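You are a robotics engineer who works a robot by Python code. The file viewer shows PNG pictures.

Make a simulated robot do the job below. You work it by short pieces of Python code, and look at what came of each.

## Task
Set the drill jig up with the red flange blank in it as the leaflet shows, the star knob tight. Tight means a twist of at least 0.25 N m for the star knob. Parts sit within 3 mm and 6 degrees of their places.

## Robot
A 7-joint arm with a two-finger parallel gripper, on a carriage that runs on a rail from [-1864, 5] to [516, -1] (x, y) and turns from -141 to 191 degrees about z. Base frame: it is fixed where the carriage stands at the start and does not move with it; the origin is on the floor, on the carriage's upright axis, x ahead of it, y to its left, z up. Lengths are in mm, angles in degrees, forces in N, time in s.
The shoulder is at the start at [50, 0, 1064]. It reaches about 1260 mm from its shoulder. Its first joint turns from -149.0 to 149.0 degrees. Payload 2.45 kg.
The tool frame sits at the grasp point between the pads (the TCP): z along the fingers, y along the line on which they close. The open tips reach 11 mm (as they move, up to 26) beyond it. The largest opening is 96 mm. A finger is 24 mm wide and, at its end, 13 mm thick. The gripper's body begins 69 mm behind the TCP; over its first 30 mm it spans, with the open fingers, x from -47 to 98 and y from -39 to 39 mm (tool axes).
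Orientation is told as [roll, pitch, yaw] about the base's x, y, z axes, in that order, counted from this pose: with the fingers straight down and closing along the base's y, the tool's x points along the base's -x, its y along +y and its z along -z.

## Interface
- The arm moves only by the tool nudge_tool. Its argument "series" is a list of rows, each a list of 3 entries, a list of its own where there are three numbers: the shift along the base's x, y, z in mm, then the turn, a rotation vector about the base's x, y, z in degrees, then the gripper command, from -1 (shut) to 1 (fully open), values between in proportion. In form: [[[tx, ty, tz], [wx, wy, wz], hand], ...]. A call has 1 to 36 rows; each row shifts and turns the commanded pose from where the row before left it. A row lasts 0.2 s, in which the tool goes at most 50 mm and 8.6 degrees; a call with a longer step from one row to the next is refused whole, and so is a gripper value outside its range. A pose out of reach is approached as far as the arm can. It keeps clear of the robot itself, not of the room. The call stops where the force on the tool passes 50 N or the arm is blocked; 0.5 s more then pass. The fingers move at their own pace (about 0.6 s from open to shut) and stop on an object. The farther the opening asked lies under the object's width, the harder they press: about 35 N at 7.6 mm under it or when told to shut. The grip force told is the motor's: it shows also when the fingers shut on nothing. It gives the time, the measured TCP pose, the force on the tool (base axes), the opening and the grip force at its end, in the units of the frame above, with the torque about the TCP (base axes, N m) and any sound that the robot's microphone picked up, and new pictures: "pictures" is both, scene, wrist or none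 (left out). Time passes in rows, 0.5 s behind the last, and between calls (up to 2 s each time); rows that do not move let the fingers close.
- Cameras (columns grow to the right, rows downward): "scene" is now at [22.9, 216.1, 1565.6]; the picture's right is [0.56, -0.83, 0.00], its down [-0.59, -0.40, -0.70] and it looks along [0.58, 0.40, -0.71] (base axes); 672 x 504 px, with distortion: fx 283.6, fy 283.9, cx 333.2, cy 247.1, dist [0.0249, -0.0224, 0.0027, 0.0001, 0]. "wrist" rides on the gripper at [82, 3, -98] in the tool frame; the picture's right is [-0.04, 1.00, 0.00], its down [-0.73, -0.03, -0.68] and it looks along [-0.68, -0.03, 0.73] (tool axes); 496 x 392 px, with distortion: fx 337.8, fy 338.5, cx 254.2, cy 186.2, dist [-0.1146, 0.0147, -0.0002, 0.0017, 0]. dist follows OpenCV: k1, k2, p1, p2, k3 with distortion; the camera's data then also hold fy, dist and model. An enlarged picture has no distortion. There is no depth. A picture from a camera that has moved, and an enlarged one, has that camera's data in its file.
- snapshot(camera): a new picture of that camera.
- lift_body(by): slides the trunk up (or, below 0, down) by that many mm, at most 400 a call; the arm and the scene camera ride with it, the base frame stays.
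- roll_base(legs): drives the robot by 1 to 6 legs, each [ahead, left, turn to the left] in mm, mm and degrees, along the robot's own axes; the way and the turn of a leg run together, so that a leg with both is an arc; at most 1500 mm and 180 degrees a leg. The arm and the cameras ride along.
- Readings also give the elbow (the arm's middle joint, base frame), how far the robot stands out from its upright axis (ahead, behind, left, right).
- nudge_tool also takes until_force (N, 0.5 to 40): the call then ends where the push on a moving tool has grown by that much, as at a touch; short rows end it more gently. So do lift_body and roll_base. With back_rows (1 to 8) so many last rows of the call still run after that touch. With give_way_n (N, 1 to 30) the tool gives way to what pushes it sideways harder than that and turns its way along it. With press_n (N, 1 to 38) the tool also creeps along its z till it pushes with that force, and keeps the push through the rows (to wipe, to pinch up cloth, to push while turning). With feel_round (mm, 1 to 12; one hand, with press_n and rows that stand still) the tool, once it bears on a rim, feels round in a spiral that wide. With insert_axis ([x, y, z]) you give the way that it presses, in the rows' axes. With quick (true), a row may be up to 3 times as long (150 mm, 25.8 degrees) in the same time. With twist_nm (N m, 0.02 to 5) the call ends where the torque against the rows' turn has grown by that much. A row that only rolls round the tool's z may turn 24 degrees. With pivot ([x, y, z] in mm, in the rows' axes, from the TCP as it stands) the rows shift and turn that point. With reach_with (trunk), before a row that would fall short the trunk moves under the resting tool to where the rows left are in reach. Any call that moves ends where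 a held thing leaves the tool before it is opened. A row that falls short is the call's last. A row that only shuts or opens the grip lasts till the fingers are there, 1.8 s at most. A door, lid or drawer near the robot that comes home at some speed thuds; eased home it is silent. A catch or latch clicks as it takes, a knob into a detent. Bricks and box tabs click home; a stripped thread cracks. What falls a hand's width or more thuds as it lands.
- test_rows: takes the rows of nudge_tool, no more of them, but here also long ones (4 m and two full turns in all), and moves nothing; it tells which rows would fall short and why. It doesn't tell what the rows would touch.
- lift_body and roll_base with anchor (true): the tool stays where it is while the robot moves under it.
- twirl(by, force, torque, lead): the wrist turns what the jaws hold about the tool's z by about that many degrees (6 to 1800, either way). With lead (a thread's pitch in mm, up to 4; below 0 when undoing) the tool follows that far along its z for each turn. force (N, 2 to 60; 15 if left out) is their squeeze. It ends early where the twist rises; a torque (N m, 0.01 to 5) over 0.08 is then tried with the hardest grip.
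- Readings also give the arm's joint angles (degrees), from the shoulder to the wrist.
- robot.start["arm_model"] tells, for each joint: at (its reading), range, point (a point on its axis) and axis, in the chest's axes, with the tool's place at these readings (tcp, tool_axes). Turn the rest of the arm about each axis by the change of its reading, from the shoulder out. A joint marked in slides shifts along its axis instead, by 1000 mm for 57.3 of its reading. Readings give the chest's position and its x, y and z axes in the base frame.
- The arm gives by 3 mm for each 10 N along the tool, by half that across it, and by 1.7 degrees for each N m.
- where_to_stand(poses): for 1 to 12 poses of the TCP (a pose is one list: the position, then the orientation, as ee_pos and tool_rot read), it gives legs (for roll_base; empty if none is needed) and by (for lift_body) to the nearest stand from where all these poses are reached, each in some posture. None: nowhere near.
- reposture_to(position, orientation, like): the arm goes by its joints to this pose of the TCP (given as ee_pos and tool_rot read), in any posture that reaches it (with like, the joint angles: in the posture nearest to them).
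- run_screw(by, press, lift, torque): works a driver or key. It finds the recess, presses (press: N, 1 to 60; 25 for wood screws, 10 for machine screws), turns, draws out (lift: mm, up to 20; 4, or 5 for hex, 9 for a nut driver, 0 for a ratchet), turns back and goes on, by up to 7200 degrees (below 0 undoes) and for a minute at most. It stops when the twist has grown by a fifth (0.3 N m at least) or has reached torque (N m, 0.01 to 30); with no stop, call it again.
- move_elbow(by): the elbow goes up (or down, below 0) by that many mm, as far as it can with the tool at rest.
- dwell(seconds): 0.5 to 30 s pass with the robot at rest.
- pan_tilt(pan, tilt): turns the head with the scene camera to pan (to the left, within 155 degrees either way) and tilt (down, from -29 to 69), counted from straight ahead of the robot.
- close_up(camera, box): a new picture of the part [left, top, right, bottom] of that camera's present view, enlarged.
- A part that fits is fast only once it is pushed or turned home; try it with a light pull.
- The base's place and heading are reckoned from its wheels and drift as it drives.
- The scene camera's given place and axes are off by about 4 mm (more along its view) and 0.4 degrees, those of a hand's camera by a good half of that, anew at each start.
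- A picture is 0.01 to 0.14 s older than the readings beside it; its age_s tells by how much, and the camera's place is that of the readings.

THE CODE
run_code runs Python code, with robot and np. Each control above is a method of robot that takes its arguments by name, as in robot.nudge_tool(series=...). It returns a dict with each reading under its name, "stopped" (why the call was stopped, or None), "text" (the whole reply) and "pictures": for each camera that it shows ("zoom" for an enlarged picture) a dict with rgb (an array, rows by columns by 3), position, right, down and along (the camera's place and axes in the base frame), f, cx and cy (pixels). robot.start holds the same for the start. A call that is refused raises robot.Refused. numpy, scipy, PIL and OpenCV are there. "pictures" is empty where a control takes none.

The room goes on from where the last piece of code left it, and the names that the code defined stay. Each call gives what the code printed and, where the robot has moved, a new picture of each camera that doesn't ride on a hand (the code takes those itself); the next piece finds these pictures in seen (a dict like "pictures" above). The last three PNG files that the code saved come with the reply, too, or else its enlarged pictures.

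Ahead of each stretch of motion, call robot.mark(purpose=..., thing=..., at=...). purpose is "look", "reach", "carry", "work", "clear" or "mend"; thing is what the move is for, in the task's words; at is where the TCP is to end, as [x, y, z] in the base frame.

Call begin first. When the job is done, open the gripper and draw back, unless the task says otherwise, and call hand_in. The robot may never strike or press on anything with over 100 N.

Request:
begin()

```text
The code runs in /workdir/runs/start0.
t: 0.0
ee_pos: [911.3, 54.6, 1118.4]
tool_rot: [0.0, -0.1, 0.0]
contact_force: [0.1, 0.9, -0.4]
moment: [-0.01, 0.0, 0.0]
opening: 96.1
finger_force: 0.1
joint angles: [-3.7, 107.4, 12.7, 12.7, 0.0, -107.4, 3.7]
elbow: [816.1, 47.1, 1304.2]
trunk travel left (down, up): [-569.0, 141.0]
robot x, y, heading: [-1.0, 1.5, -0.2]
stands out: [959.0, 2074.0, 334.0, 219.0]
chest position: [0.7, 0.6, 1064.3]
chest axes: [[1.0, 0.0, 0.0], [0.0, 1.0, 0.0], [0.0, 0.0, 1.0]]
head pan, tilt: [34.2, 45.2]
at 0 s; pictures: scene
```

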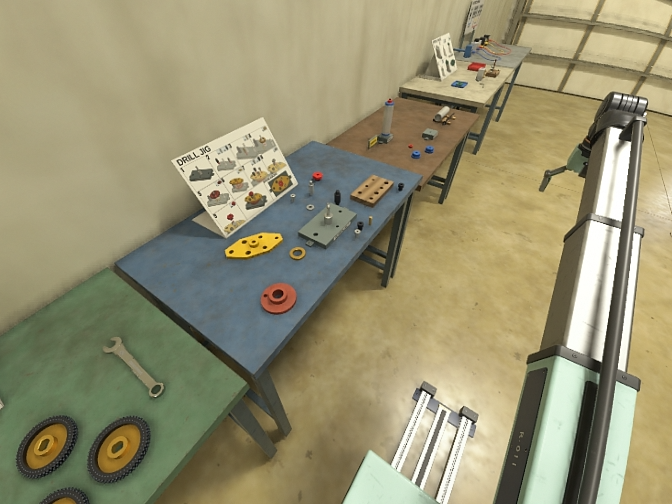

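```python
import json
from PIL import Image
print({k:(v if k not in('pictures',) else None) for k,v in robot.start.items()})
def save(p,name):
    Image.fromarray(np.asarray(p['rgb']).astype(np.uint8)).save(name)
r=robot.close_up(camera='scene',box=[165,110,305,245])
print(r['text'])
z=r['pictures']['zoom']; print({k:v for k,v in z.items() if k!='rgb'}, z['rgb'].shape)
save(z,'leaf.png')
r=robot.close_up(camera='scene',box=[275,160,415,265])
z2=r['pictures']['zoom']; save(z2,'parts.png')
r=robot.close_up(camera='scene',box=[210,215,350,320])
z3=r['pictures']['zoom']; save(z3,'parts2.png')
```

```text
{'stopped': None, 'text': 't: 0.0\nee_pos: [911.3, 54.6, 1118.4]\ntool_rot: [0.0, -0.1, 0.0]\ncontact_force: [0.1, 0.9, -0.4]\nmoment: [-0.01, 0.0, 0.0]\nopening: 96.1\nfinger_force: 0.1\njoint angles: [-3.7, 107.4, 12.7, 12.7, 0.0, -107.4, 3.7]\nelbow: [816.1, 47.1, 1304.2]\ntrunk travel left (down, up): [-569.0, 141.0]\nrobot x, y, heading: [-1.0, 1.5, -0.2]\nstands out: [959.0, 2074.0, 334.0, 219.0]\nchest position: [0.7, 0.6, 1064.3]\nchest axes: [[1.0, 0.0, 0.0], [0.0, 1.0, 0.0], [0.0, 0.0, 1.0]]\nhead pan, tilt: [34.2, 45.2]', 't': 0.0, 'ee_pos': [911.3, 54.6, 1118.4], 'tool_rot': [0.0, -0.1, 0.0], 'contact_force': [0.1, 0.9, -0.4], 'moment': [-0.01, 0.0, 0.0], 'opening': 96.1, 'finger_force': 0.1, 'joint angles': [-3.7, 107.4, 12.7, 12.7, 0.0, -107.4, 3.7], 'elbow': [816.1, 47.1, 1304.2], 'trunk travel left (down, up)': [-569.0, 141.0], 'robot x, y, heading': [-1.0, 1.5, -0.2], 'stands out': [959.0, 2074.0, 334.0, 219.0], 'chest position': [0.7, 0.6, 1064.3], 'chest axes': [[1.0, 0.0, 0.0], [0.0, 1.0, 0.0], [0.0, 0.0, 1.0]], 'head pan, tilt': [34.2, 45.2], 'pictures': None, 'arm_model': {'at': [-3.67, 107.42, 12.75, 12.75, -0.01, -107.42, 3.68], 'range': [[-147.0, 147.0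], [38.0, 138.0], [0.0, 17.0], [0.0, 17.0], [-164.0, 164.0], [-115.0, 115.0], [-172.0, 172.0]], 'point': [[50.0, 0.0, -130.0], [50.0, 0.0, 0.0], [585.6, 34.4, 168.4], [816.4, 49.2, 241.0], [816.4, 49.2, 241.0], [911.6, 55.3, 270.9], [911.6, 55.3, 205.9]], 'axis': [[0.0, 0.0, -1.0], [0.0641, -0.9979, 0.0], [0.9522, 0.0611, 0.2994], [0.9522, 0.0611, 0.2994], [0.9522, 0.0611, 0.2994], [0.064, -0.9979, 0.0001], [0.0001, -0.0001, -1.0]], 'slides': [False, False, True, True, False, False, False], 'tcp': [911.6, 55.3, 54.3], 'tool_axes': [[-1.0, 0.0001, -0.0001], [0.0001, 1.0, -0.0001], [0.0001, -0.0001, -1.0]]}}
3.75 times; it has an f, cx and cy of its own
{'position': array([  22.9,  216.1, 1565.6]), 'right': array([ 0.5618, -0.8273,  0.    ]), 'down': array([-0.5867, -0.3985, -0.705 ]), 'along': array([ 0.5832,  0.3961, -0.7092]), 'f': 1063.8, 'cx': 702.9, 'cy': 513.3, 'age_s': 0.124} (506, 672, 3)
at 0 s; pictures: leaf.png, parts.png, parts2.png
```

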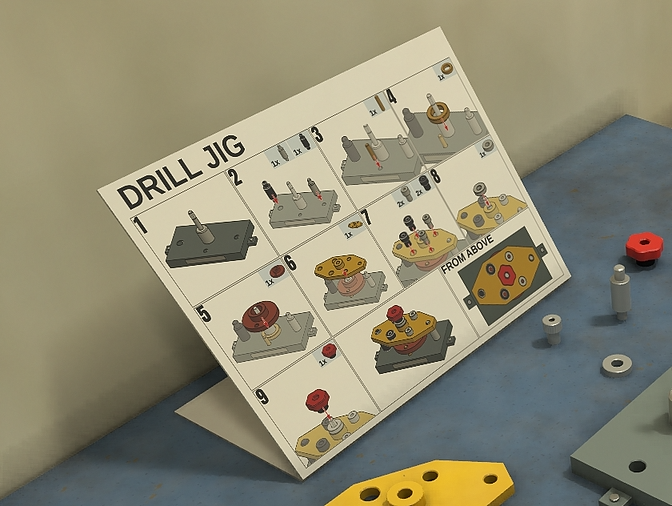

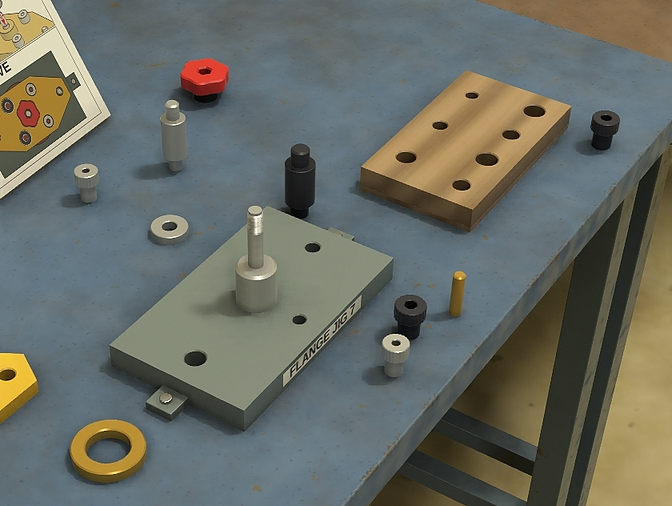

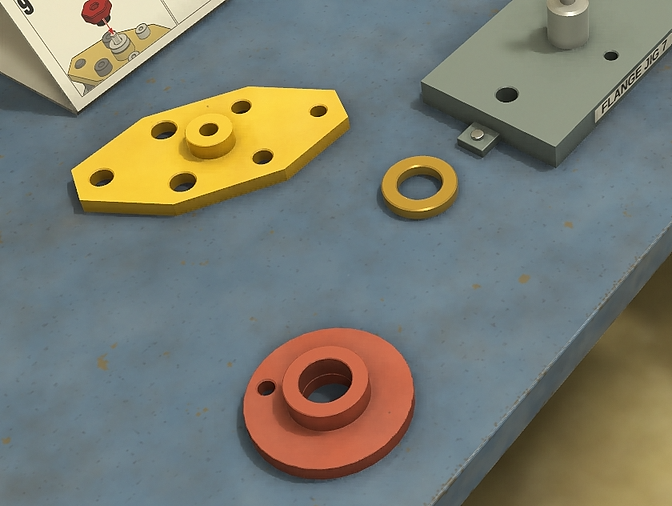

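```python
import cv2
S0=robot.start['pictures']['scene']
print({k:v for k,v in S0.items() if k!='rgb'})
def zoom(box,name=None,cam='scene'):
    z=robot.close_up(camera=cam,box=[float(b) for b in box])['pictures']['zoom']
    if name: save(z,name)
    return z
a=zoom([185,135,249,183],'a.png')
b=zoom([228,120,292,168],'b.png')
c=zoom([235,155,299,203],'c.png')
```

```text
{'position': array([  22.9,  216.1, 1565.6]), 'right': array([ 0.5618, -0.8273,  0.    ]), 'down': array([-0.5867, -0.3985, -0.705 ]), 'along': array([ 0.5832,  0.3961, -0.7092]), 'f': 283.6, 'cx': 333.2, 'cy': 247.1, 'fy': 283.9, 'dist': array([ 0.0249, -0.0224,  0.0027,  0.0001,  0.    ]), 'model': 'radial', 'age_s': 0.124}
at 0 s; pictures: a.png, b.png, c.png
```

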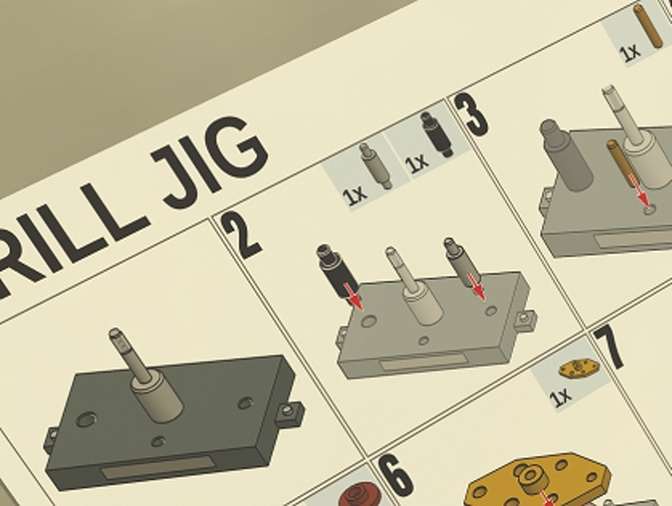

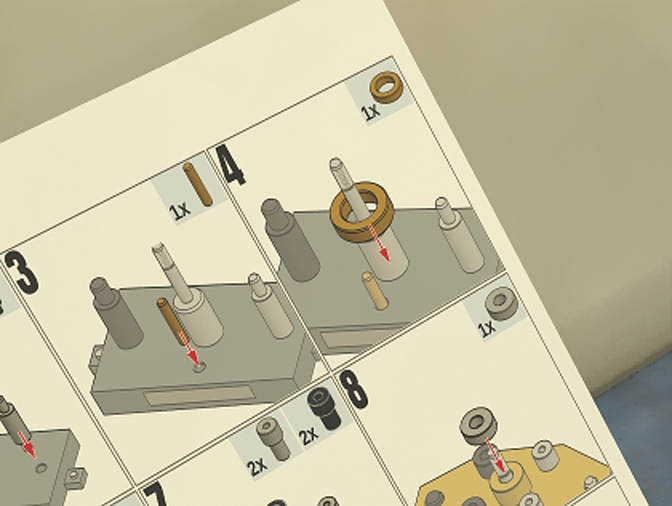

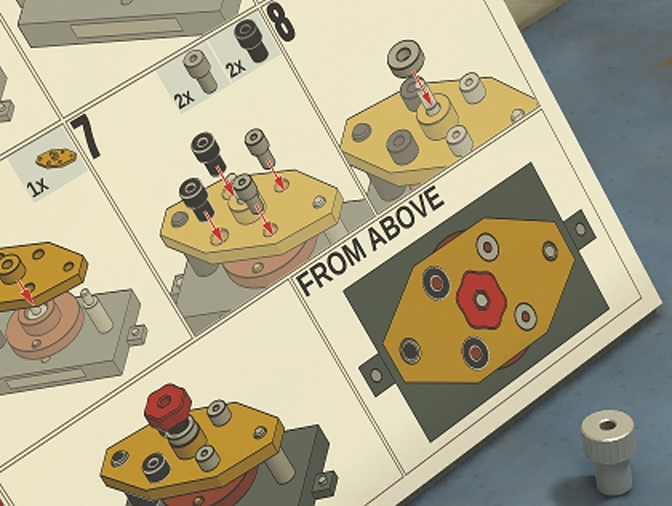

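```python
a=zoom([198,165,254,207],'a.png')
b=zoom([215,188,279,236],'b.png')
c=zoom([255,165,300,199],'c.png')
```

```text
at 0 s; pictures: a.png, b.png, c.png
```

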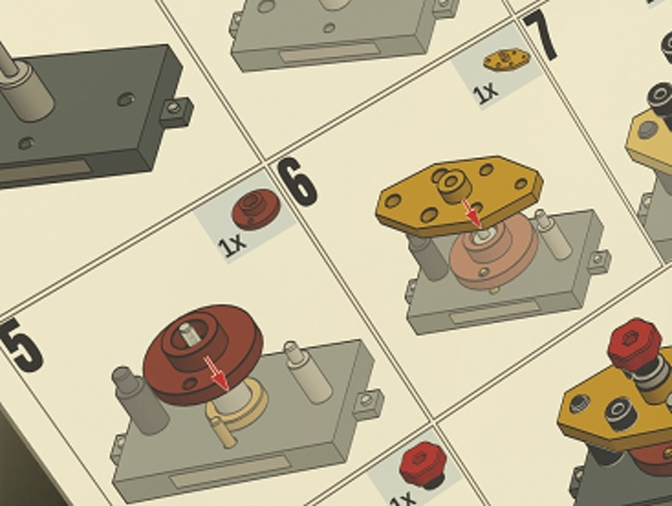

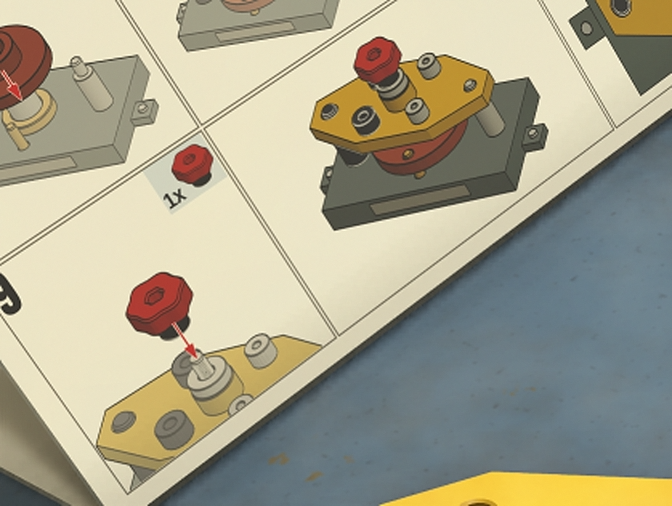

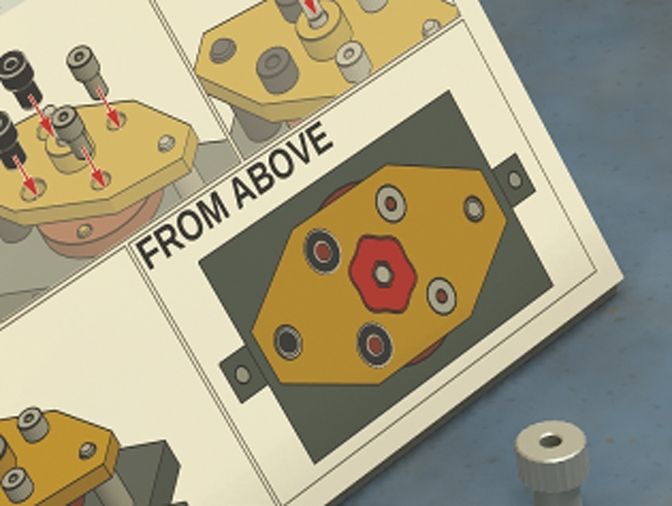

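```python
import pickle
def ray(p,u,v):
    if p.get('dist') is not None:
        K=np.array([[p['f'],0,p['cx']],[0,p.get('fy',p['f']),p['cy']],[0,0,1.]])
        x,y=cv2.undistortPointsIter(np.array([[[u,v]]],float),K,np.array(p['dist'],float),None,None,(3,50,1e-9))[0,0]
    else:
        x,y=(u-p['cx'])/p['f'],(v-p['cy'])/p['f']
    d=x*np.array(p['right'])+y*np.array(p['down'])+np.array(p['along'])
    return np.array(p['position'],float),d/np.linalg.norm(d)
def onz(p,u,v,z):
    o,d=ray(p,u,v); return o+d*(z-o[2])/d[2]
def proj(p,X):
    X=np.atleast_2d(np.array(X,float))-np.array(p['position'])
    c=np.stack([X@p['right'],X@p['down'],X@p['along']],1)
    x,y=c[:,0]/c[:,2],c[:,1]/c[:,2]
    if p.get('dist') is not None:
        k1,k2,p1,p2,k3=p['dist']; r2=x*x+y*y; k=1+k1*r2+k2*r2**2+k3*r2**3
        x,y=x*k+2*p1*x*y+p2*(r2+2*x*x), y*k+p1*(r2+2*y*y)+2*p2*x*y
    return np.stack([p['f']*x+p['cx'],p.get('fy',p['f'])*y+p['cy']],1).squeeze()
def tri(obs):
    A=np.zeros((3,3));b=np.zeros(3);rs=[]
    for p,u,v in obs:
        o,d=ray(p,u,v);M=np.eye(3)-np.outer(d,d);A+=M;b+=M@o;rs.append((o,M))
    X=np.linalg.solve(A,b)
    return X,[float(np.linalg.norm(M@(X-o))) for o,M in rs]
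V0={}
def zc(u,v,w,name=None,cam='scene'):
    h=w*(504/672 if cam=='scene' else 392/496)
    return zoom([u-w/2,v-h/2,u+w/2,v+h/2],name,cam)
V0['base']=zc(335,226,88,'a.png')
V0['far']=zc(316,191,64,'b.png')
V0['plate']=zc(262,247,92,'c.png')
V0['flange']=zc(279,298,64)
V0['bb2']=zc(385,189,64)
V0['near']=zc(362,226,48)
for n,(u,v) in dict(base=(328,224),flange=(279,299),plate=(253,246),ring=(297,254),knob=(317,179),bb2=(400,190),cornerL=(254,374),cornerR=(421,176),backL=(114,263),backR=(313,141),leafL=(228,238),leafR=(298,185)).items():
    print(n,onz(S0,u,v,750).round())
```

```text
base [800. 771. 750.]
flange [382. 685. 750.]
plate [516. 945. 750.]
ring [581. 769. 750.]
knob [1068. 1030.  750.]
bb2 [1221.  621.  750.]
cornerL [157. 575. 750.]
cornerR [1406.  584.  750.]
backL [ 154. 1318.  750.]
backR [1418. 1321.  750.]
leafL [ 491. 1066.  750.]
leafR [ 966. 1077.  750.]
at 0 s; pictures: a.png, b.png, c.png
```

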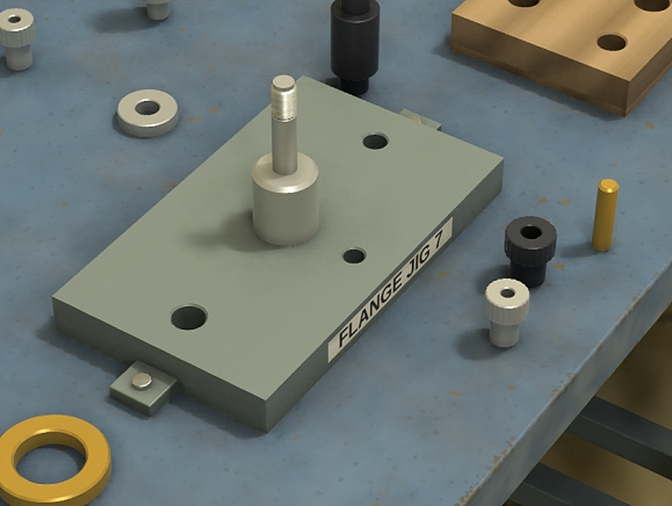

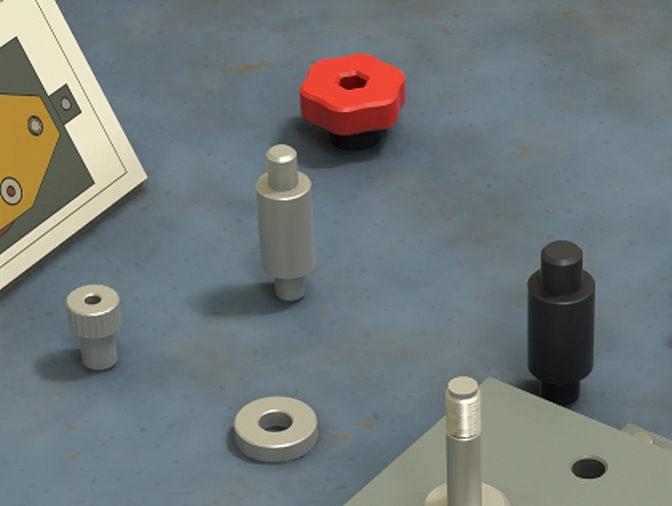

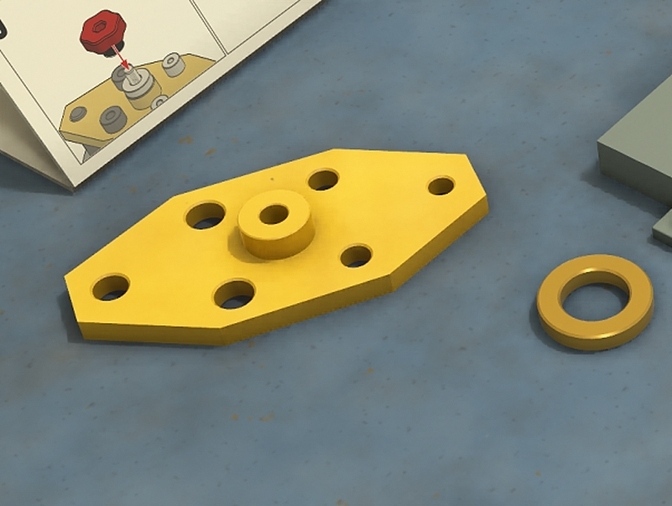

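```python
L1=zc(268,410,130,'a.png')
L2=zc(400,232,170,'b.png')
for H in (750,850,900):
    P={n:onz(S0,u,v,H+10) for n,(u,v) in dict(base=(328,224),flange=(279,299),plate=(253,246),ring=(297,254),knob=(317,179),bb2=(400,190),sb=(293,199)).items()}
    print(H,{k:v.round().tolist() for k,v in P.items()})
    poses=[[*map(float,v),0,0,60] for v in P.values()]+[[float(v[0]),float(v[1]),float(v[2]+180),0,0,60] for v in (P['base'],P['knob'],P['flange'])]
    print(robot.where_to_stand(poses=poses)['text'])
```

```text
750 {'base': [790.0, 765.0, 760.0], 'flange': [378.0, 679.0, 760.0], 'plate': [510.0, 936.0, 760.0], 'ring': [575.0, 762.0, 760.0], 'knob': [1055.0, 1020.0, 760.0], 'bb2': [1206.0, 616.0, 760.0], 'sb': [847.0, 1010.0, 760.0]}
legs: None
by: None
850 {'base': [695.0, 696.0, 860.0], 'flange': [334.0, 621.0, 860.0], 'plate': [449.0, 847.0, 860.0], 'ring': [506.0, 694.0, 860.0], 'knob': [927.0, 920.0, 860.0], 'bb2': [1059.0, 566.0, 860.0], 'sb': [744.0, 911.0, 860.0]}
legs: [[513.3, -1.3, 0.0], [0.0, 0.0, 15.0]]
by: 100.0
900 {'base': [647.0, 662.0, 910.0], 'flange': [312.0, 593.0, 910.0], 'plate': [419.0, 802.0, 910.0], 'ring': [472.0, 660.0, 910.0], 'knob': [863.0, 870.0, 910.0], 'bb2': [986.0, 542.0, 910.0], 'sb': [693.0, 862.0, 910.0]}
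legs: [[513.3, -1.3, 0.0], [0.0, 0.0, 15.0]]
by: 0.0
at 0 s; pictures: scene, a.png, b.png
```

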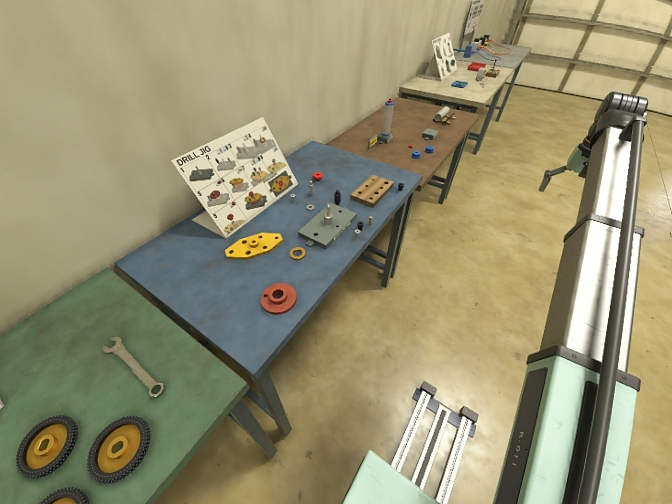

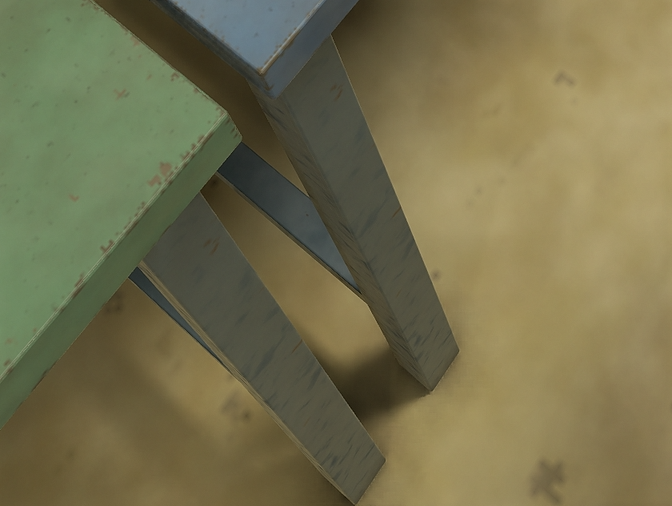

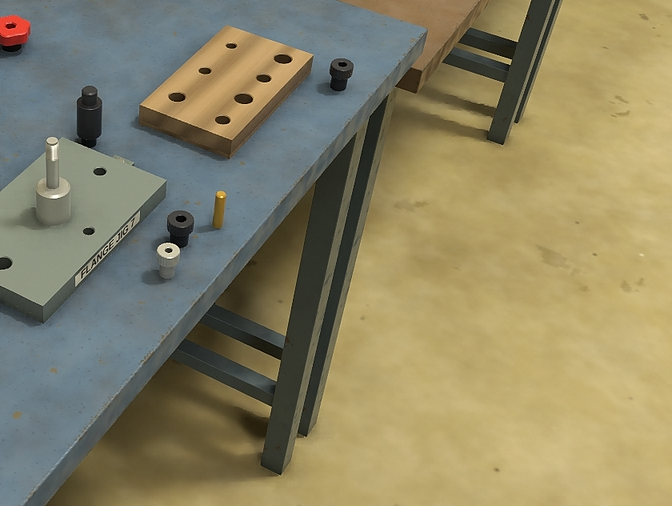

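```python
f1=onz(L1,430,392,0); f1b=onz(L1,459,350,0); f2=onz(L2,281,475,0); f2b=onz(L2,290,458,0)
print(f1,f1b,f2,f2b)
for H in (800,850,880,900,920,950):
    print(H,onz(L1,262,77,H).round(),onz(L2,427,29,H).round(), onz(S0,114,263,H).round())
```

```text
[159.84756731 573.73261979   0.        ] [199.75395233 573.28257546   0.        ] [1187.0803348   573.85081435    0.        ] [ 1.22871246e+03  5.77445842e+02 -2.27373675e-13]
800 [145. 550. 800.] [1332.  556.  800.] [ 146. 1250.  800.]
850 [137. 528. 850.] [1246.  534.  850.] [ 138. 1183.  850.]
880 [133. 515. 880.] [1195.  520.  880.] [ 133. 1142.  880.]
900 [129. 507. 900.] [1161.  512.  900.] [ 130. 1115.  900.]
920 [126. 498. 920.] [1127.  503.  920.] [ 127. 1088.  920.]
950 [121. 485. 950.] [1075.  489.  950.] [ 122. 1048.  950.]
at 0 s; pictures: none, as the robot has not moved
```

```python
robot.mark(purpose='reach',thing='black post (stand at the jig table)',at=[990,777,1118])
r=robot.roll_base(legs=[[505,-1.3,0],[0,0,55]])
print(r['text'])
S1=r['pictures']['scene']; print({k:v for k,v in S1.items() if k!='rgb'})
w=robot.snapshot(camera='wrist'); W1=w['pictures']['wrist']; save(W1,'w.png'); print(w['text']); print({k:v for k,v in W1.items() if k!='rgb'})
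last=r
```

```text
t: 5.5
ee_pos: [982.1, 778.4, 1118.8]
tool_rot: [-0.1, 0.1, 55.2]
contact_force: [0.5, -0.1, -0.2]
moment: [0.03, -0.01, -0.01]
opening: 96.1
finger_force: 0.1
joint angles: [-3.7, 107.4, 12.7, 12.7, 0.0, -107.4, 3.7]
elbow: [933.0, 697.3, 1308.7]
trunk travel left (down, up): [-569.0, 141.0]
robot x, y, heading: [504.9, -1.6, 55.4]
stands out: [959.0, 1569.0, 2192.0, 249.0]
chest position: [507.9, -1.8, 1064.2]
chest axes: [[0.571, 0.8209, 0.0], [-0.8209, 0.571, 0.0001], [0.0, -0.0001, 1.0]]
head pan, tilt: [34.2, 45.2]
{'position': array([ 342.7,  140.8, 1565.6]), 'right': array([ 0.9999, -0.0112,  0.    ]), 'down': array([-0.008 , -0.7091, -0.7051]), 'along': array([ 0.0079,  0.705 , -0.7092]), 'f': 283.6, 'cx': 333.2, 'cy': 247.1, 'fy': 283.9, 'dist': array([ 0.0249, -0.0224,  0.0027,  0.0001,  0.    ]), 'model': 'radial', 'age_s': 0.107}
taken
{'position': array([ 932.6,  713.8, 1215.7]), 'right': array([-0.797 ,  0.604 , -0.0015]), 'down': array([0.4426, 0.5855, 0.6792]), 'along': array([ 0.4111,  0.5406, -0.7339]), 'f': 337.8, 'cx': 254.2, 'cy': 186.2, 'fy': 338.5, 'dist': array([-0.1146,  0.0147, -0.0002,  0.0017,  0.    ]), 'model': 'radial', 'age_s': 0.126}
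at 6 s; pictures: scene, w.png
```

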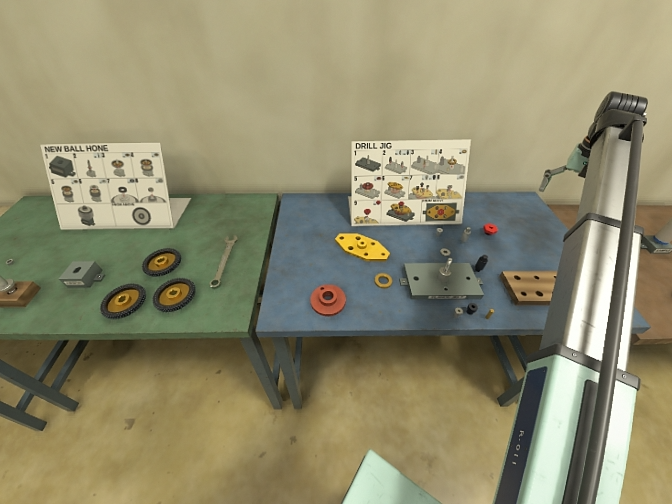

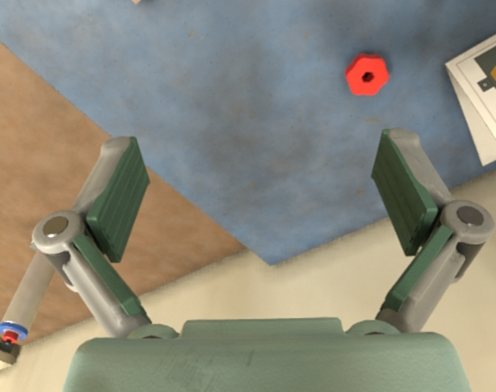

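```python
V1={}
V1['base']=zc(447,284,104,'a.png')
V1['far']=zc(466,244,76,'b.png')
V1['plate']=zc(364,260,84,'c.png')
V1['flange']=zc(328,299,60)
V1['near']=zc(474,309,56)
V1['leaf']=zc(410,182,130)
```

```text
at 6 s; pictures: a.png, b.png, c.png
```

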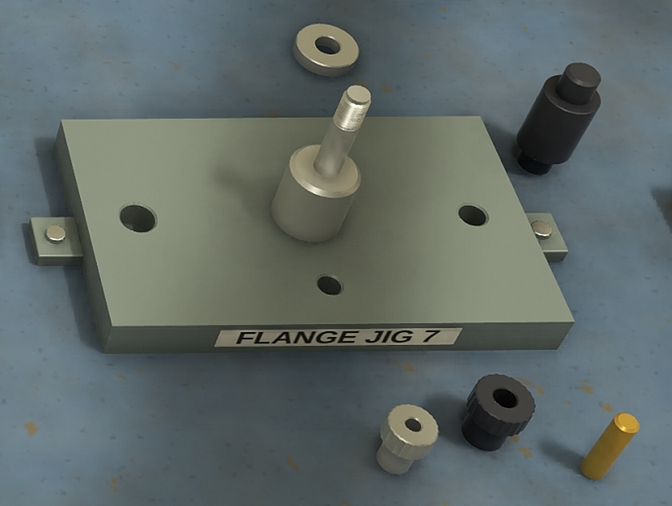

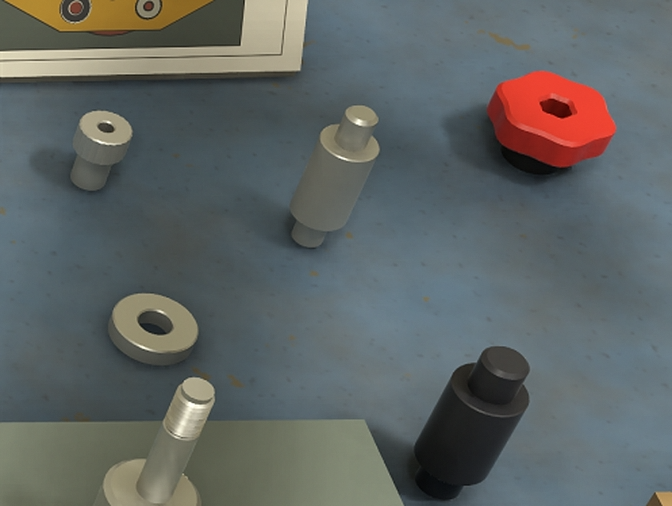

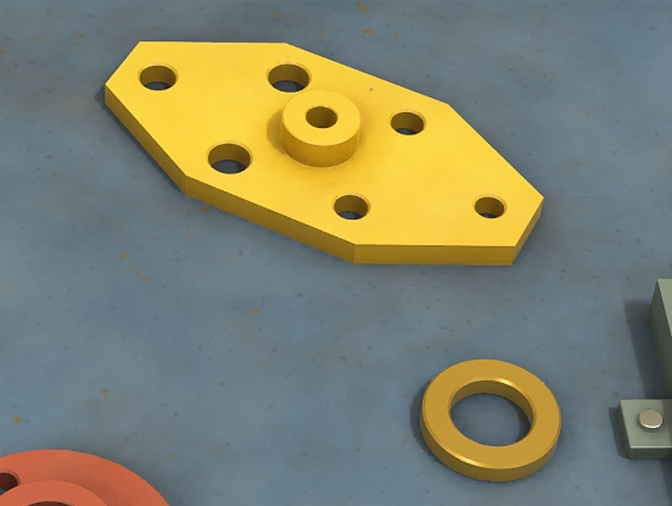

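```python
np.set_printoptions(precision=1,suppress=True,linewidth=160)
OBS={
'holeL':[(V0['base'],189.5,317),(V1['base'],138.5,218)],
'holeR':[(V0['base'],375.5,141),(V1['base'],473,215.5)],
'holeP':[(V0['base'],354.5,256),(V1['base'],329.5,285)],
'stud':[(V0['base'],283.5,80.5),(V1['base'],358.5,94)],
'cFL':[(V0['base'],266,401),(V1['base'],111.5,326)],
'cFR':[(V0['base'],504,157),(V1['base'],574,321)],
'cBL':[(V0['base'],52,297),(V1['base'],61.5,120)],
'cBR':[(V0['base'],303,76),(V1['base'],481,116)],
'washer':[(V0['far'],276,421),(V1['far'],155.5,322)],
'bpost':[(V0['far'],562,251),(V1['far'],506,362)],
'spost':[(V0['far'],281.5,152),(V1['far'],361.5,115)],
'sb_far':[(V0['far'],93,299.5),(V1['far'],106,126.5)],
'knob':[(V0['far'],353,81),(V1['far'],557.5,107)],
'sb_near':[(V0['base'],507.5,293),(V1['base'],413,425)],
'bb_near':[(V0['base'],531,232),(V1['base'],505,398.5)],
'pin':[(V0['base'],609,185),(V1['base'],627,422)],
'ring':[(V0['plate'],595,295),(V1['plate'],492,413)],
'pl_hub':[(V0['plate'],273.5,214),(V1['plate'],321,117)],
'pl_L':[(V0['plate'],111,287),(V1['plate'],157.5,77)],
'pl_R':[(V0['plate'],441,185.5),(V1['plate'],489,207)],
}
for k,o in OBS.items():
    X,e=tri(o); print(k,X,np.round(e,1))
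save(V1['leaf'],'a.png'); save(V1['flange'],'b.png'); save(V0['flange'],'c.png')
print('knob w', tri(OBS['knob']+[(W1,367.5,76)]))
```

```text
holeL [603.2 684.6 881. ] [0.8 0.8]
holeR [761.6 684.4 881.6] [1.2 1.2]
holeP [681.9 644.5 881.5] [0.9 0.9]
stud [682.3 684.7 967.5] [1.3 1.3]
cFL [577.5 622.8 881.6] [0.7 0.7]
cFR [785.  622.4 883.5] [1.3 1.3]
cBL [578.6 747.1 880.4] [0.7 0.7]
cBR [787.7 747.4 880.6] [0.9 0.9]
washer [732.6 809.2 868. ] [0.8 0.8]
bpost [816.  733.4 926.7] [1.4 1.4]
spost [810.  861.3 927.6] [1.2 1.2]
sb_far [731.8 896.8 890.2] [0.7 0.7]
knob [920.4 909.8 888.1] [1.3 1.3]
sb_near [692.3 565.7 889.4] [1.2 1.2]
bb_near [736.1 578.6 889.5] [1.3 1.3]
pin [777.  559.7 899.6] [1.1 1.1]
ring [505.3 689.6 868.2] [1. 1.]
pl_hub [449.8 837.  885.2] [0.6 0.6]
pl_L [381.2 876.3 872. ] [0.4 0.4]
pl_R [518.1 796.1 871.7] [0.8 0.8]
knob w (array([926.4, 912. , 882.4]), [3.8365024869721296, 3.165045965790536, 6.265786031619299])
at 6 s; pictures: a.png, b.png, c.png
```

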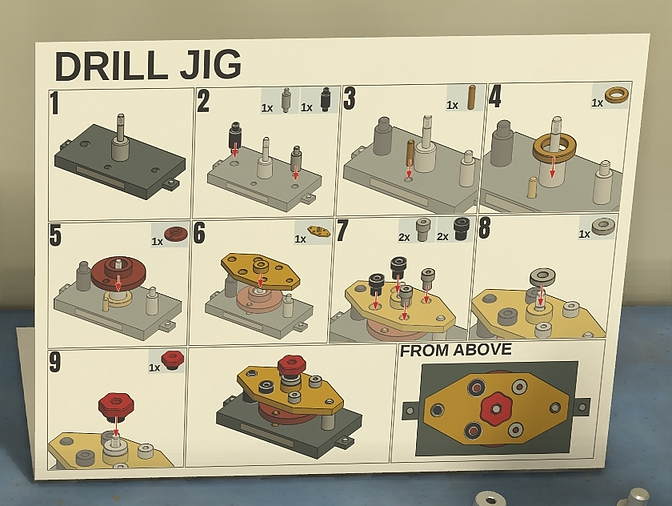

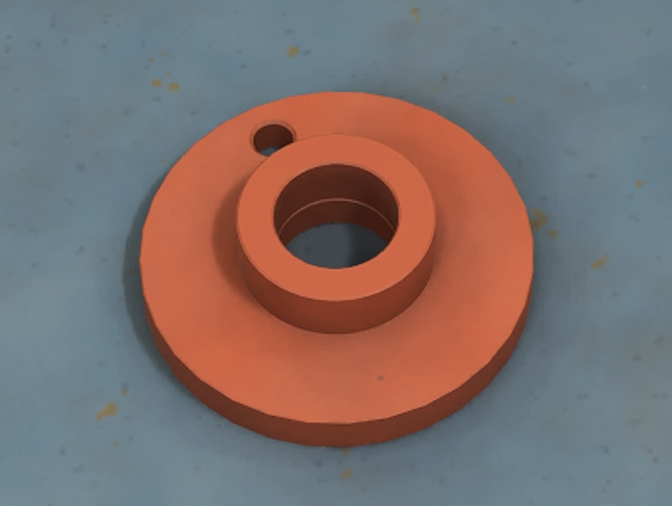

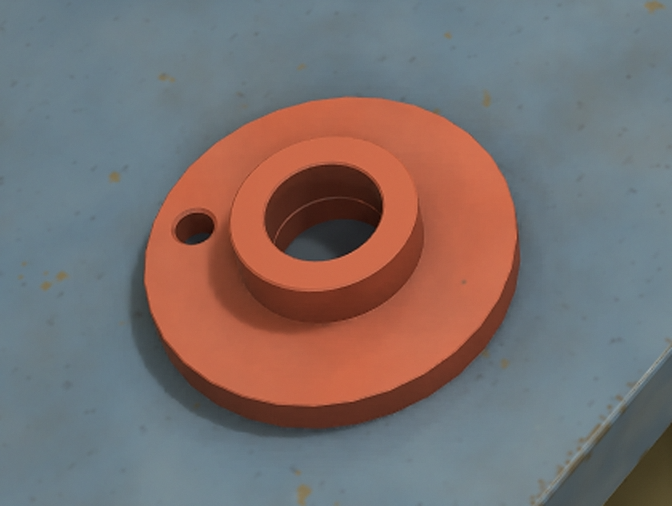

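```python
from scipy.spatial.transform import Rotation as Rot
from scipy.interpolate import PchipInterpolator
from scipy.optimize import least_squares
R0=np.diag([-1.,1,-1])
def Rtool(rpy): return Rot.from_euler('xyz',rpy,degrees=True).as_matrix()@R0
def G(w): return float(np.clip(w/48-1,-1,1))
state=dict(g=1.0)
LOG=[]
def brief(r):
    print({k:r.get(k) for k in ('t','ee_pos','tool_rot','contact_force','moment','opening','finger_force','stopped')})
    ex=[l for l in r['text'].split('\n') if l.split(':')[0] not in ('t','ee_pos','tool_rot','contact_force','moment','opening','finger_force','elbow','trunk travel left (down, up)','robot x, y, heading','stands out','chest position','chest axes','head pan, tilt')]
    print('   ',' | '.join(ex))
def path_rows(p0,wps,rot0,rot1,g0,g1,vmax=42,wmax=7.5,blend=25,rspan=(0,1),gspan=(0,0.7),amax=14):
    """rounded polyline with eased speed; turn and grip change spread over spans of the way"""
    P=[np.array(p0,float)]+[np.array(w,float) for w in wps]
    pts=[P[0]]
    for i in range(1,len(P)-1):
        a,b,c=P[i-1],P[i],P[i+1]
        la,lc=np.linalg.norm(a-b),np.linalg.norm(c-b)
        bl=blend[i-1] if np.ndim(blend) else blend
        d=min(bl,la*0.5,lc*0.5)
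        s,e=b+(a-b)/la*d,b+(c-b)/lc*d
        for t in np.linspace(0,1,12): pts.append((1-t)**2*s+2*t*(1-t)*b+t*t*e)
    pts.append(P[-1]); pts=np.array(pts)
    s=np.r_[0,np.cumsum(np.linalg.norm(np.diff(pts,axis=0),axis=1))]; L=max(s[-1],1e-6)
    rv=Rot.from_matrix(rot1@rot0.T).as_rotvec(degrees=True) if np.shape(rot1)==(3,3) else np.array(rot1,float)
    for n in range(1,120):
        k=min(3,n/2); w=np.minimum(1,np.minimum(np.arange(n)+0.5,n-np.arange(n)-0.5)/k); u=np.r_[0,np.cumsum(w)]/w.sum()
        Q=np.stack([np.interp(u*L,s,pts[:,j]) for j in range(3)],1)
        ur=np.clip((u-rspan[0])/(rspan[1]-rspan[0]),0,1)
        dq=np.diff(Q,axis=0); dr=np.diff(ur)[:,None]*rv
        if np.linalg.norm(dq,axis=1).max()<=vmax and np.linalg.norm(dr,axis=1).max()<=wmax and np.linalg.norm(dq[0])<=amax*0.6: break
    ug=np.clip((u[1:]-gspan[0])/(gspan[1]-gspan[0]),0,1)
    return [[dq[i].round(3).tolist(),dr[i].round(4).tolist(),float(np.clip(g0+(g1-g0)*ug[i],-1,1))] for i in range(n)]
def nudge(rows,**kw):
    global last
    r=robot.nudge_tool(series=rows,**kw); last=r; state['g']=rows[-1][2]; LOG.append(r['text']); brief(r); return r
def cur():
    return np.array(last['ee_pos'],float),Rtool(last['tool_rot'])
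def go(wps,yaw=None,w=None,rot=None,kw={},**k):
    p,R=cur()
    R1=rot if rot is not None else (Rtool([0,0,yaw]) if yaw is not None else R)
    rows=path_rows(p,wps,R,R1,state['g'],G(w) if w is not None else state['g'],**k)
    assert len(rows)<=36,len(rows)
    return nudge(rows,**kw)
WP={}
def wsnap(key,name=None):
    p=robot.snapshot(camera='wrist')['pictures']['wrist']; p['ee']=(list(last['ee_pos']),list(last['tool_rot']),last['opening']); p['key']=key; WP[key]=p
    if name: Image.fromarray(cv2.resize(np.asarray(p['rgb']).astype(np.uint8),None,fx=2,fy=2,interpolation=cv2.INTER_CUBIC)).save(name)
    return p
W1['ee']=(list(last['ee_pos']),list(last['tool_rot']),last['opening']); W1['key']='w1'; WP['w1']=W1
WZ={}
WZ['w1','knob']=zc(367,76,90,cam='wrist')
WZ['w1','fL']=zc(110,200,200,cam='wrist'); WZ['w1','fR']=zc(396,200,200,cam='wrist')
WZ['w1','leaf']=zc(446,100,100,cam='wrist')
robot.mark(purpose='reach',thing='black post',at=[820,738,912])
go([[812,672,1020]],yaw=90,w=58)
p=wsnap('w2','w.png')
```

```text
{'t': 7.8, 'ee_pos': [813.2, 671.4, 1021.0], 'tool_rot': [0.0, -0.3, 89.8], 'contact_force': [0.1, 0.0, -0.1], 'moment': [-0.01, 0.0, 0.02], 'opening': 57.3, 'finger_force': 0.1, 'stopped': None}
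    joint angles: [-11.1, 104.2, 7.2, 7.2, 0.1, -103.9, -23.4] | joints allow a turn about the tool's z of: [190.0, -140.0]
at 8 s; pictures: scene, w.png
```

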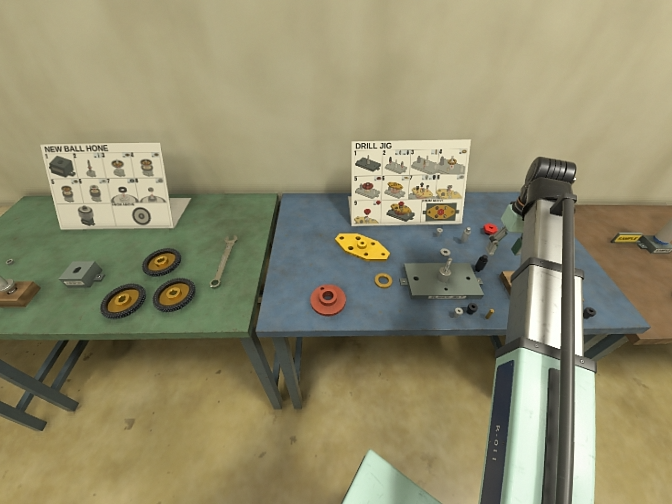

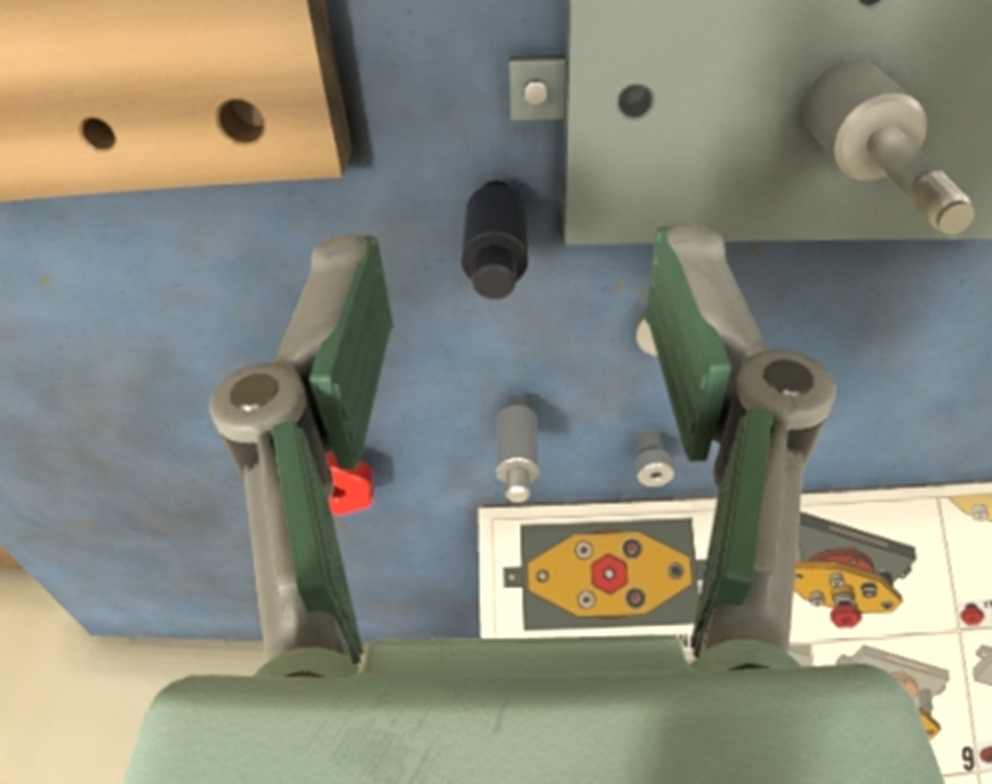

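```python
def look(p,X,size,name=None,cam='wrist'):
    u,v=proj(p,X); d=(np.array(X)-p['position'])@p['along']
    Wd,Ht=(496,392) if cam=='wrist' else (672,504)
    w=min(size*p['f']/d,Wd); h=w*Ht/Wd
    u=np.clip(u,w/2,Wd-w/2); v=np.clip(v,h/2,Ht-h/2)
    z=zc(u,v,w,name,cam); z['key']=p.get('key'); return z
S2=seen['scene']
p=WP['w2']; print({k:v for k,v in p.items() if k!='rgb'})
print({k:v for k,v in S2.items() if k!='rgb'})
WZ['w2','bpost']=zc(285,85,170,'a.png',cam='wrist')
WZ['w2','stud']=zc(420,62,152,'b.png',cam='wrist')
WZ['w2','far']=zc(290,225,124,'c.png',cam='wrist')
V1['bb2']=zc(589,312,56)
print(WZ['w2','far']['rgb'].shape)
```

```text
{'position': array([ 810. ,  589.6, 1118.9]), 'right': array([-1.,  0., -0.]), 'down': array([0. , 0.7, 0.7]), 'along': array([ 0. ,  0.7, -0.7]), 'f': 337.8, 'cx': 254.2, 'cy': 186.2, 'fy': 338.5, 'dist': array([-0.1,  0. , -0. ,  0. ,  0. ]), 'model': 'radial', 'age_s': 0.097, 'ee': ([813.2, 671.4, 1021.0], [0.0, -0.3, 89.8], 57.3), 'key': 'w2'}
{'position': array([ 342.5,  140.8, 1565.6]), 'right': array([ 1., -0.,  0.]), 'down': array([-0. , -0.7, -0.7]), 'along': array([ 0. ,  0.7, -0.7]), 'f': 283.6, 'cx': 333.2, 'cy': 247.1, 'fy': 283.9, 'dist': array([ 0., -0.,  0.,  0.,  0.]), 'model': 'radial', 'age_s': 0.112}
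(388, 496, 3)
at 8 s; pictures: a.png, b.png, c.png
```

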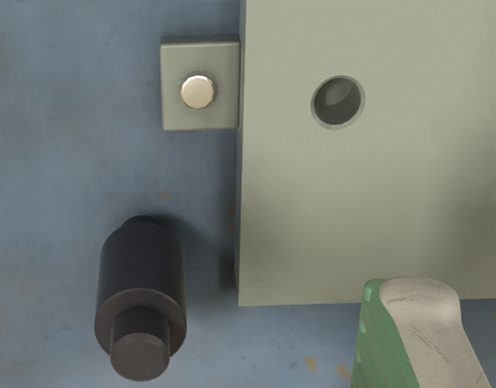

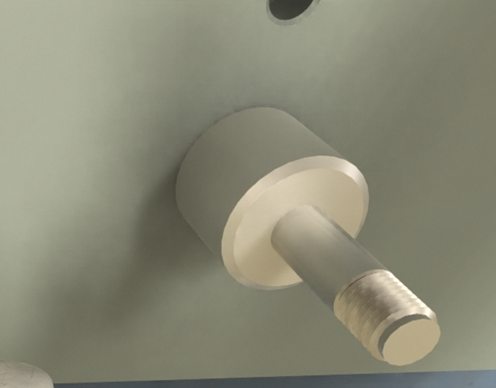

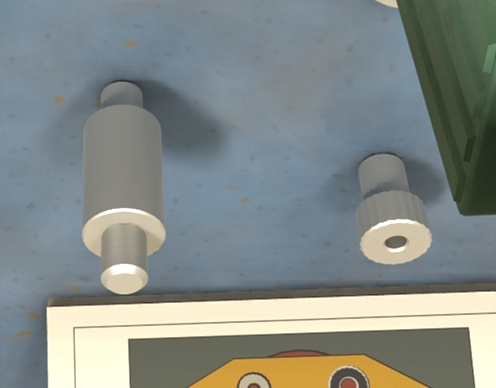

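```python
np.set_printoptions(precision=2,suppress=True,linewidth=160)
for k,z in V0.items(): z['key']='s0'
for k,z in V1.items(): z['key']='s1'
for (k,_),z in WZ.items(): z['key']=k
OBS['holeR'].append((WZ['w2','bpost'],338,102))
OBS['cBR'].append((WZ['w2','bpost'],238.5,306))
OBS['bpost'].append((WZ['w2','bpost'],139,358))
OBS['stud'].append((WZ['w2','stud'],411,342))
OBS['spost'].append((WZ['w2','far'],124.5,284))
OBS['sb_far'].append((WZ['w2','far'],396,242))
save(WZ['w1','knob'],'a.png'); save(V1['bb2'],'b.png'); save(V0['bb2'],'c.png')
CAL=dict(s=np.zeros(6),w=np.zeros(6),odo=np.zeros(3),pose={})
def corr(p,cal=None):
    cal=cal or CAL; k=p['key']
    e=cal['s'] if k[0]=='s' else cal['w']+cal['pose'].get(k,0)
    M=np.stack([p['right'],p['down'],p['along']],1).astype(float)
    U,_,Vt=np.linalg.svd(M); M=U@Vt
    o=np.array(p['position'],float)+M@e[:3]; M=M@Rot.from_rotvec(e[3:],degrees=True).as_matrix()
    if k=='s0':
        Z=Rot.from_euler('z',cal['odo'][2],degrees=True).as_matrix(); o=Z@o+[cal['odo'][0],cal['odo'][1],0]; M=Z@M
    q=dict(p); q.update(position=o,right=M[:,0],down=M[:,1],along=M[:,2]); return q
PT={}
def BA(extra=None,verbose=True):
    names=list(OBS); keys=sorted({o[0]['key'] for v in OBS.values() for o in v if o[0]['key'][0]=='w'})
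    x0=np.r_[np.zeros(15),np.zeros(6*len(keys)),np.concatenate([tri(OBS[n])[0] for n in names])]
    def un(x):
        cal=dict(s=x[:6],w=x[6:12],odo=x[12:15],pose={k:x[15+6*i:21+6*i] for i,k in enumerate(keys)})
        return cal,dict(zip(names,x[15+6*len(keys):].reshape(-1,3)))
    def res(x):
        cal,P=un(x); r=[cal['s']/[3,3,5,.3,.3,.3],cal['w']/[1.7,1.7,3,.18,.18,.18],cal['odo']/[6,3,.4]]+[v/[.25,.25,.25,.04,.04,.04] for v in cal['pose'].values()]
        C={}
        for n in names:
            for p,u,v in OBS[n]:
                if id(p) not in C: C[id(p)]=corr(p,cal)
                r.append((proj(C[id(p)],P[n])-[u,v])/0.8)
        if extra: r.append(np.array(extra(cal,P)))
        return np.concatenate(r)
    s=least_squares(res,x0); cal,P=un(s.x); CAL.update(cal); PT.update(P)
    sd=np.sqrt(np.diag(np.linalg.inv(s.jac.T@s.jac))); cs,Ps=un(sd)
    print('cost',2*s.cost,'dof',len(s.fun)-len(x0)); print('s',cal['s'],'w',cal['w'],'+-',cs['w'],'odo',cal['odo'])
    if verbose:
        for n in names: print(n,P[n],'+-',Ps[n],[round(float(np.linalg.norm(proj(corr(p),P[n])-[u,v])),1) for p,u,v in OBS[n]])
OBS['knob'].append((WP['w1'],367.7,76))
BA()
```

```text
cost 26.421821734300316 dof 34
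s [-0.36 -0.36  3.6  -0.29  0.2   0.21] w [ 0.41 -0.45 -2.24 -0.08  0.17 -0.02] +- [1.37 1.41 2.26 0.12 0.16 0.13] odo [-1.82 -0.   -0.01]
holeL [606.81 685.07 871.34] +- [1.64 2.07 2.84] [0.3, 0.3]
holeR [765.94 684.1  871.83] +- [1.37 1.67 2.54] [0.2, 0.8, 0.5]
holeP [685.95 644.51 871.55] +- [1.61 1.91 2.84] [0.4, 0.4]
stud [686.28 684.87 958.54] +- [1.4  1.7  2.31] [0.6, 0.7, 0.1]
cFL [580.67 623.11 872.08] +- [1.61 1.98 2.89] [0.5, 0.5]
cFR [789.91 622.06 872.99] +- [1.7  1.86 2.87] [0.1, 0.1]
cBL [582.33 747.96 870.62] +- [1.7  2.25 2.83] [0.3, 0.3]
cBR [791.34 746.05 871.94] +- [1.44 1.78 2.58] [0.9, 1.0, 0.3]
washer [737.56 809.72 857.46] +- [1.66 2.16 2.78] [0.5, 0.5]
bpost [820.85 732.7  916.91] +- [1.42 1.78 2.52] [1.1, 0.1, 0.7]
spost [815.98 862.19 917.23] +- [1.56 2.07 2.53] [0.5, 1.3, 1.0]
sb_far [737.34 897.84 879.14] +- [1.62 2.13 2.56] [0.3, 1.3, 1.0]
knob [926.65 909.61 877.27] +- [1.56 2.51 2.88] [0.3, 0.1, 0.3]
sb_near [696.22 565.41 879.5 ] +- [1.58 1.77 2.84] [0.1, 0.1]
bb_near [740.47 578.17 879.24] +- [1.62 1.78 2.84] [0.4, 0.3]
pin [781.67 559.16 889.38] +- [1.66 1.76 2.82] [0.3, 0.2]
ring [508.42 690.67 858.51] +- [1.68 2.21 2.88] [0.5, 0.4]
pl_hub [453.28 839.01 875.44] +- [1.91 2.63 2.76] [0.1, 0.1]
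pl_L [384.52 879.13 861.98] +- [2.08 2.82 2.78] [0.1, 0.1]
pl_R [521.78 797.57 861.81] +- [1.77 2.43 2.81] [0.3, 0.2]
at 8 s; pictures: a.png, b.png, c.png
```

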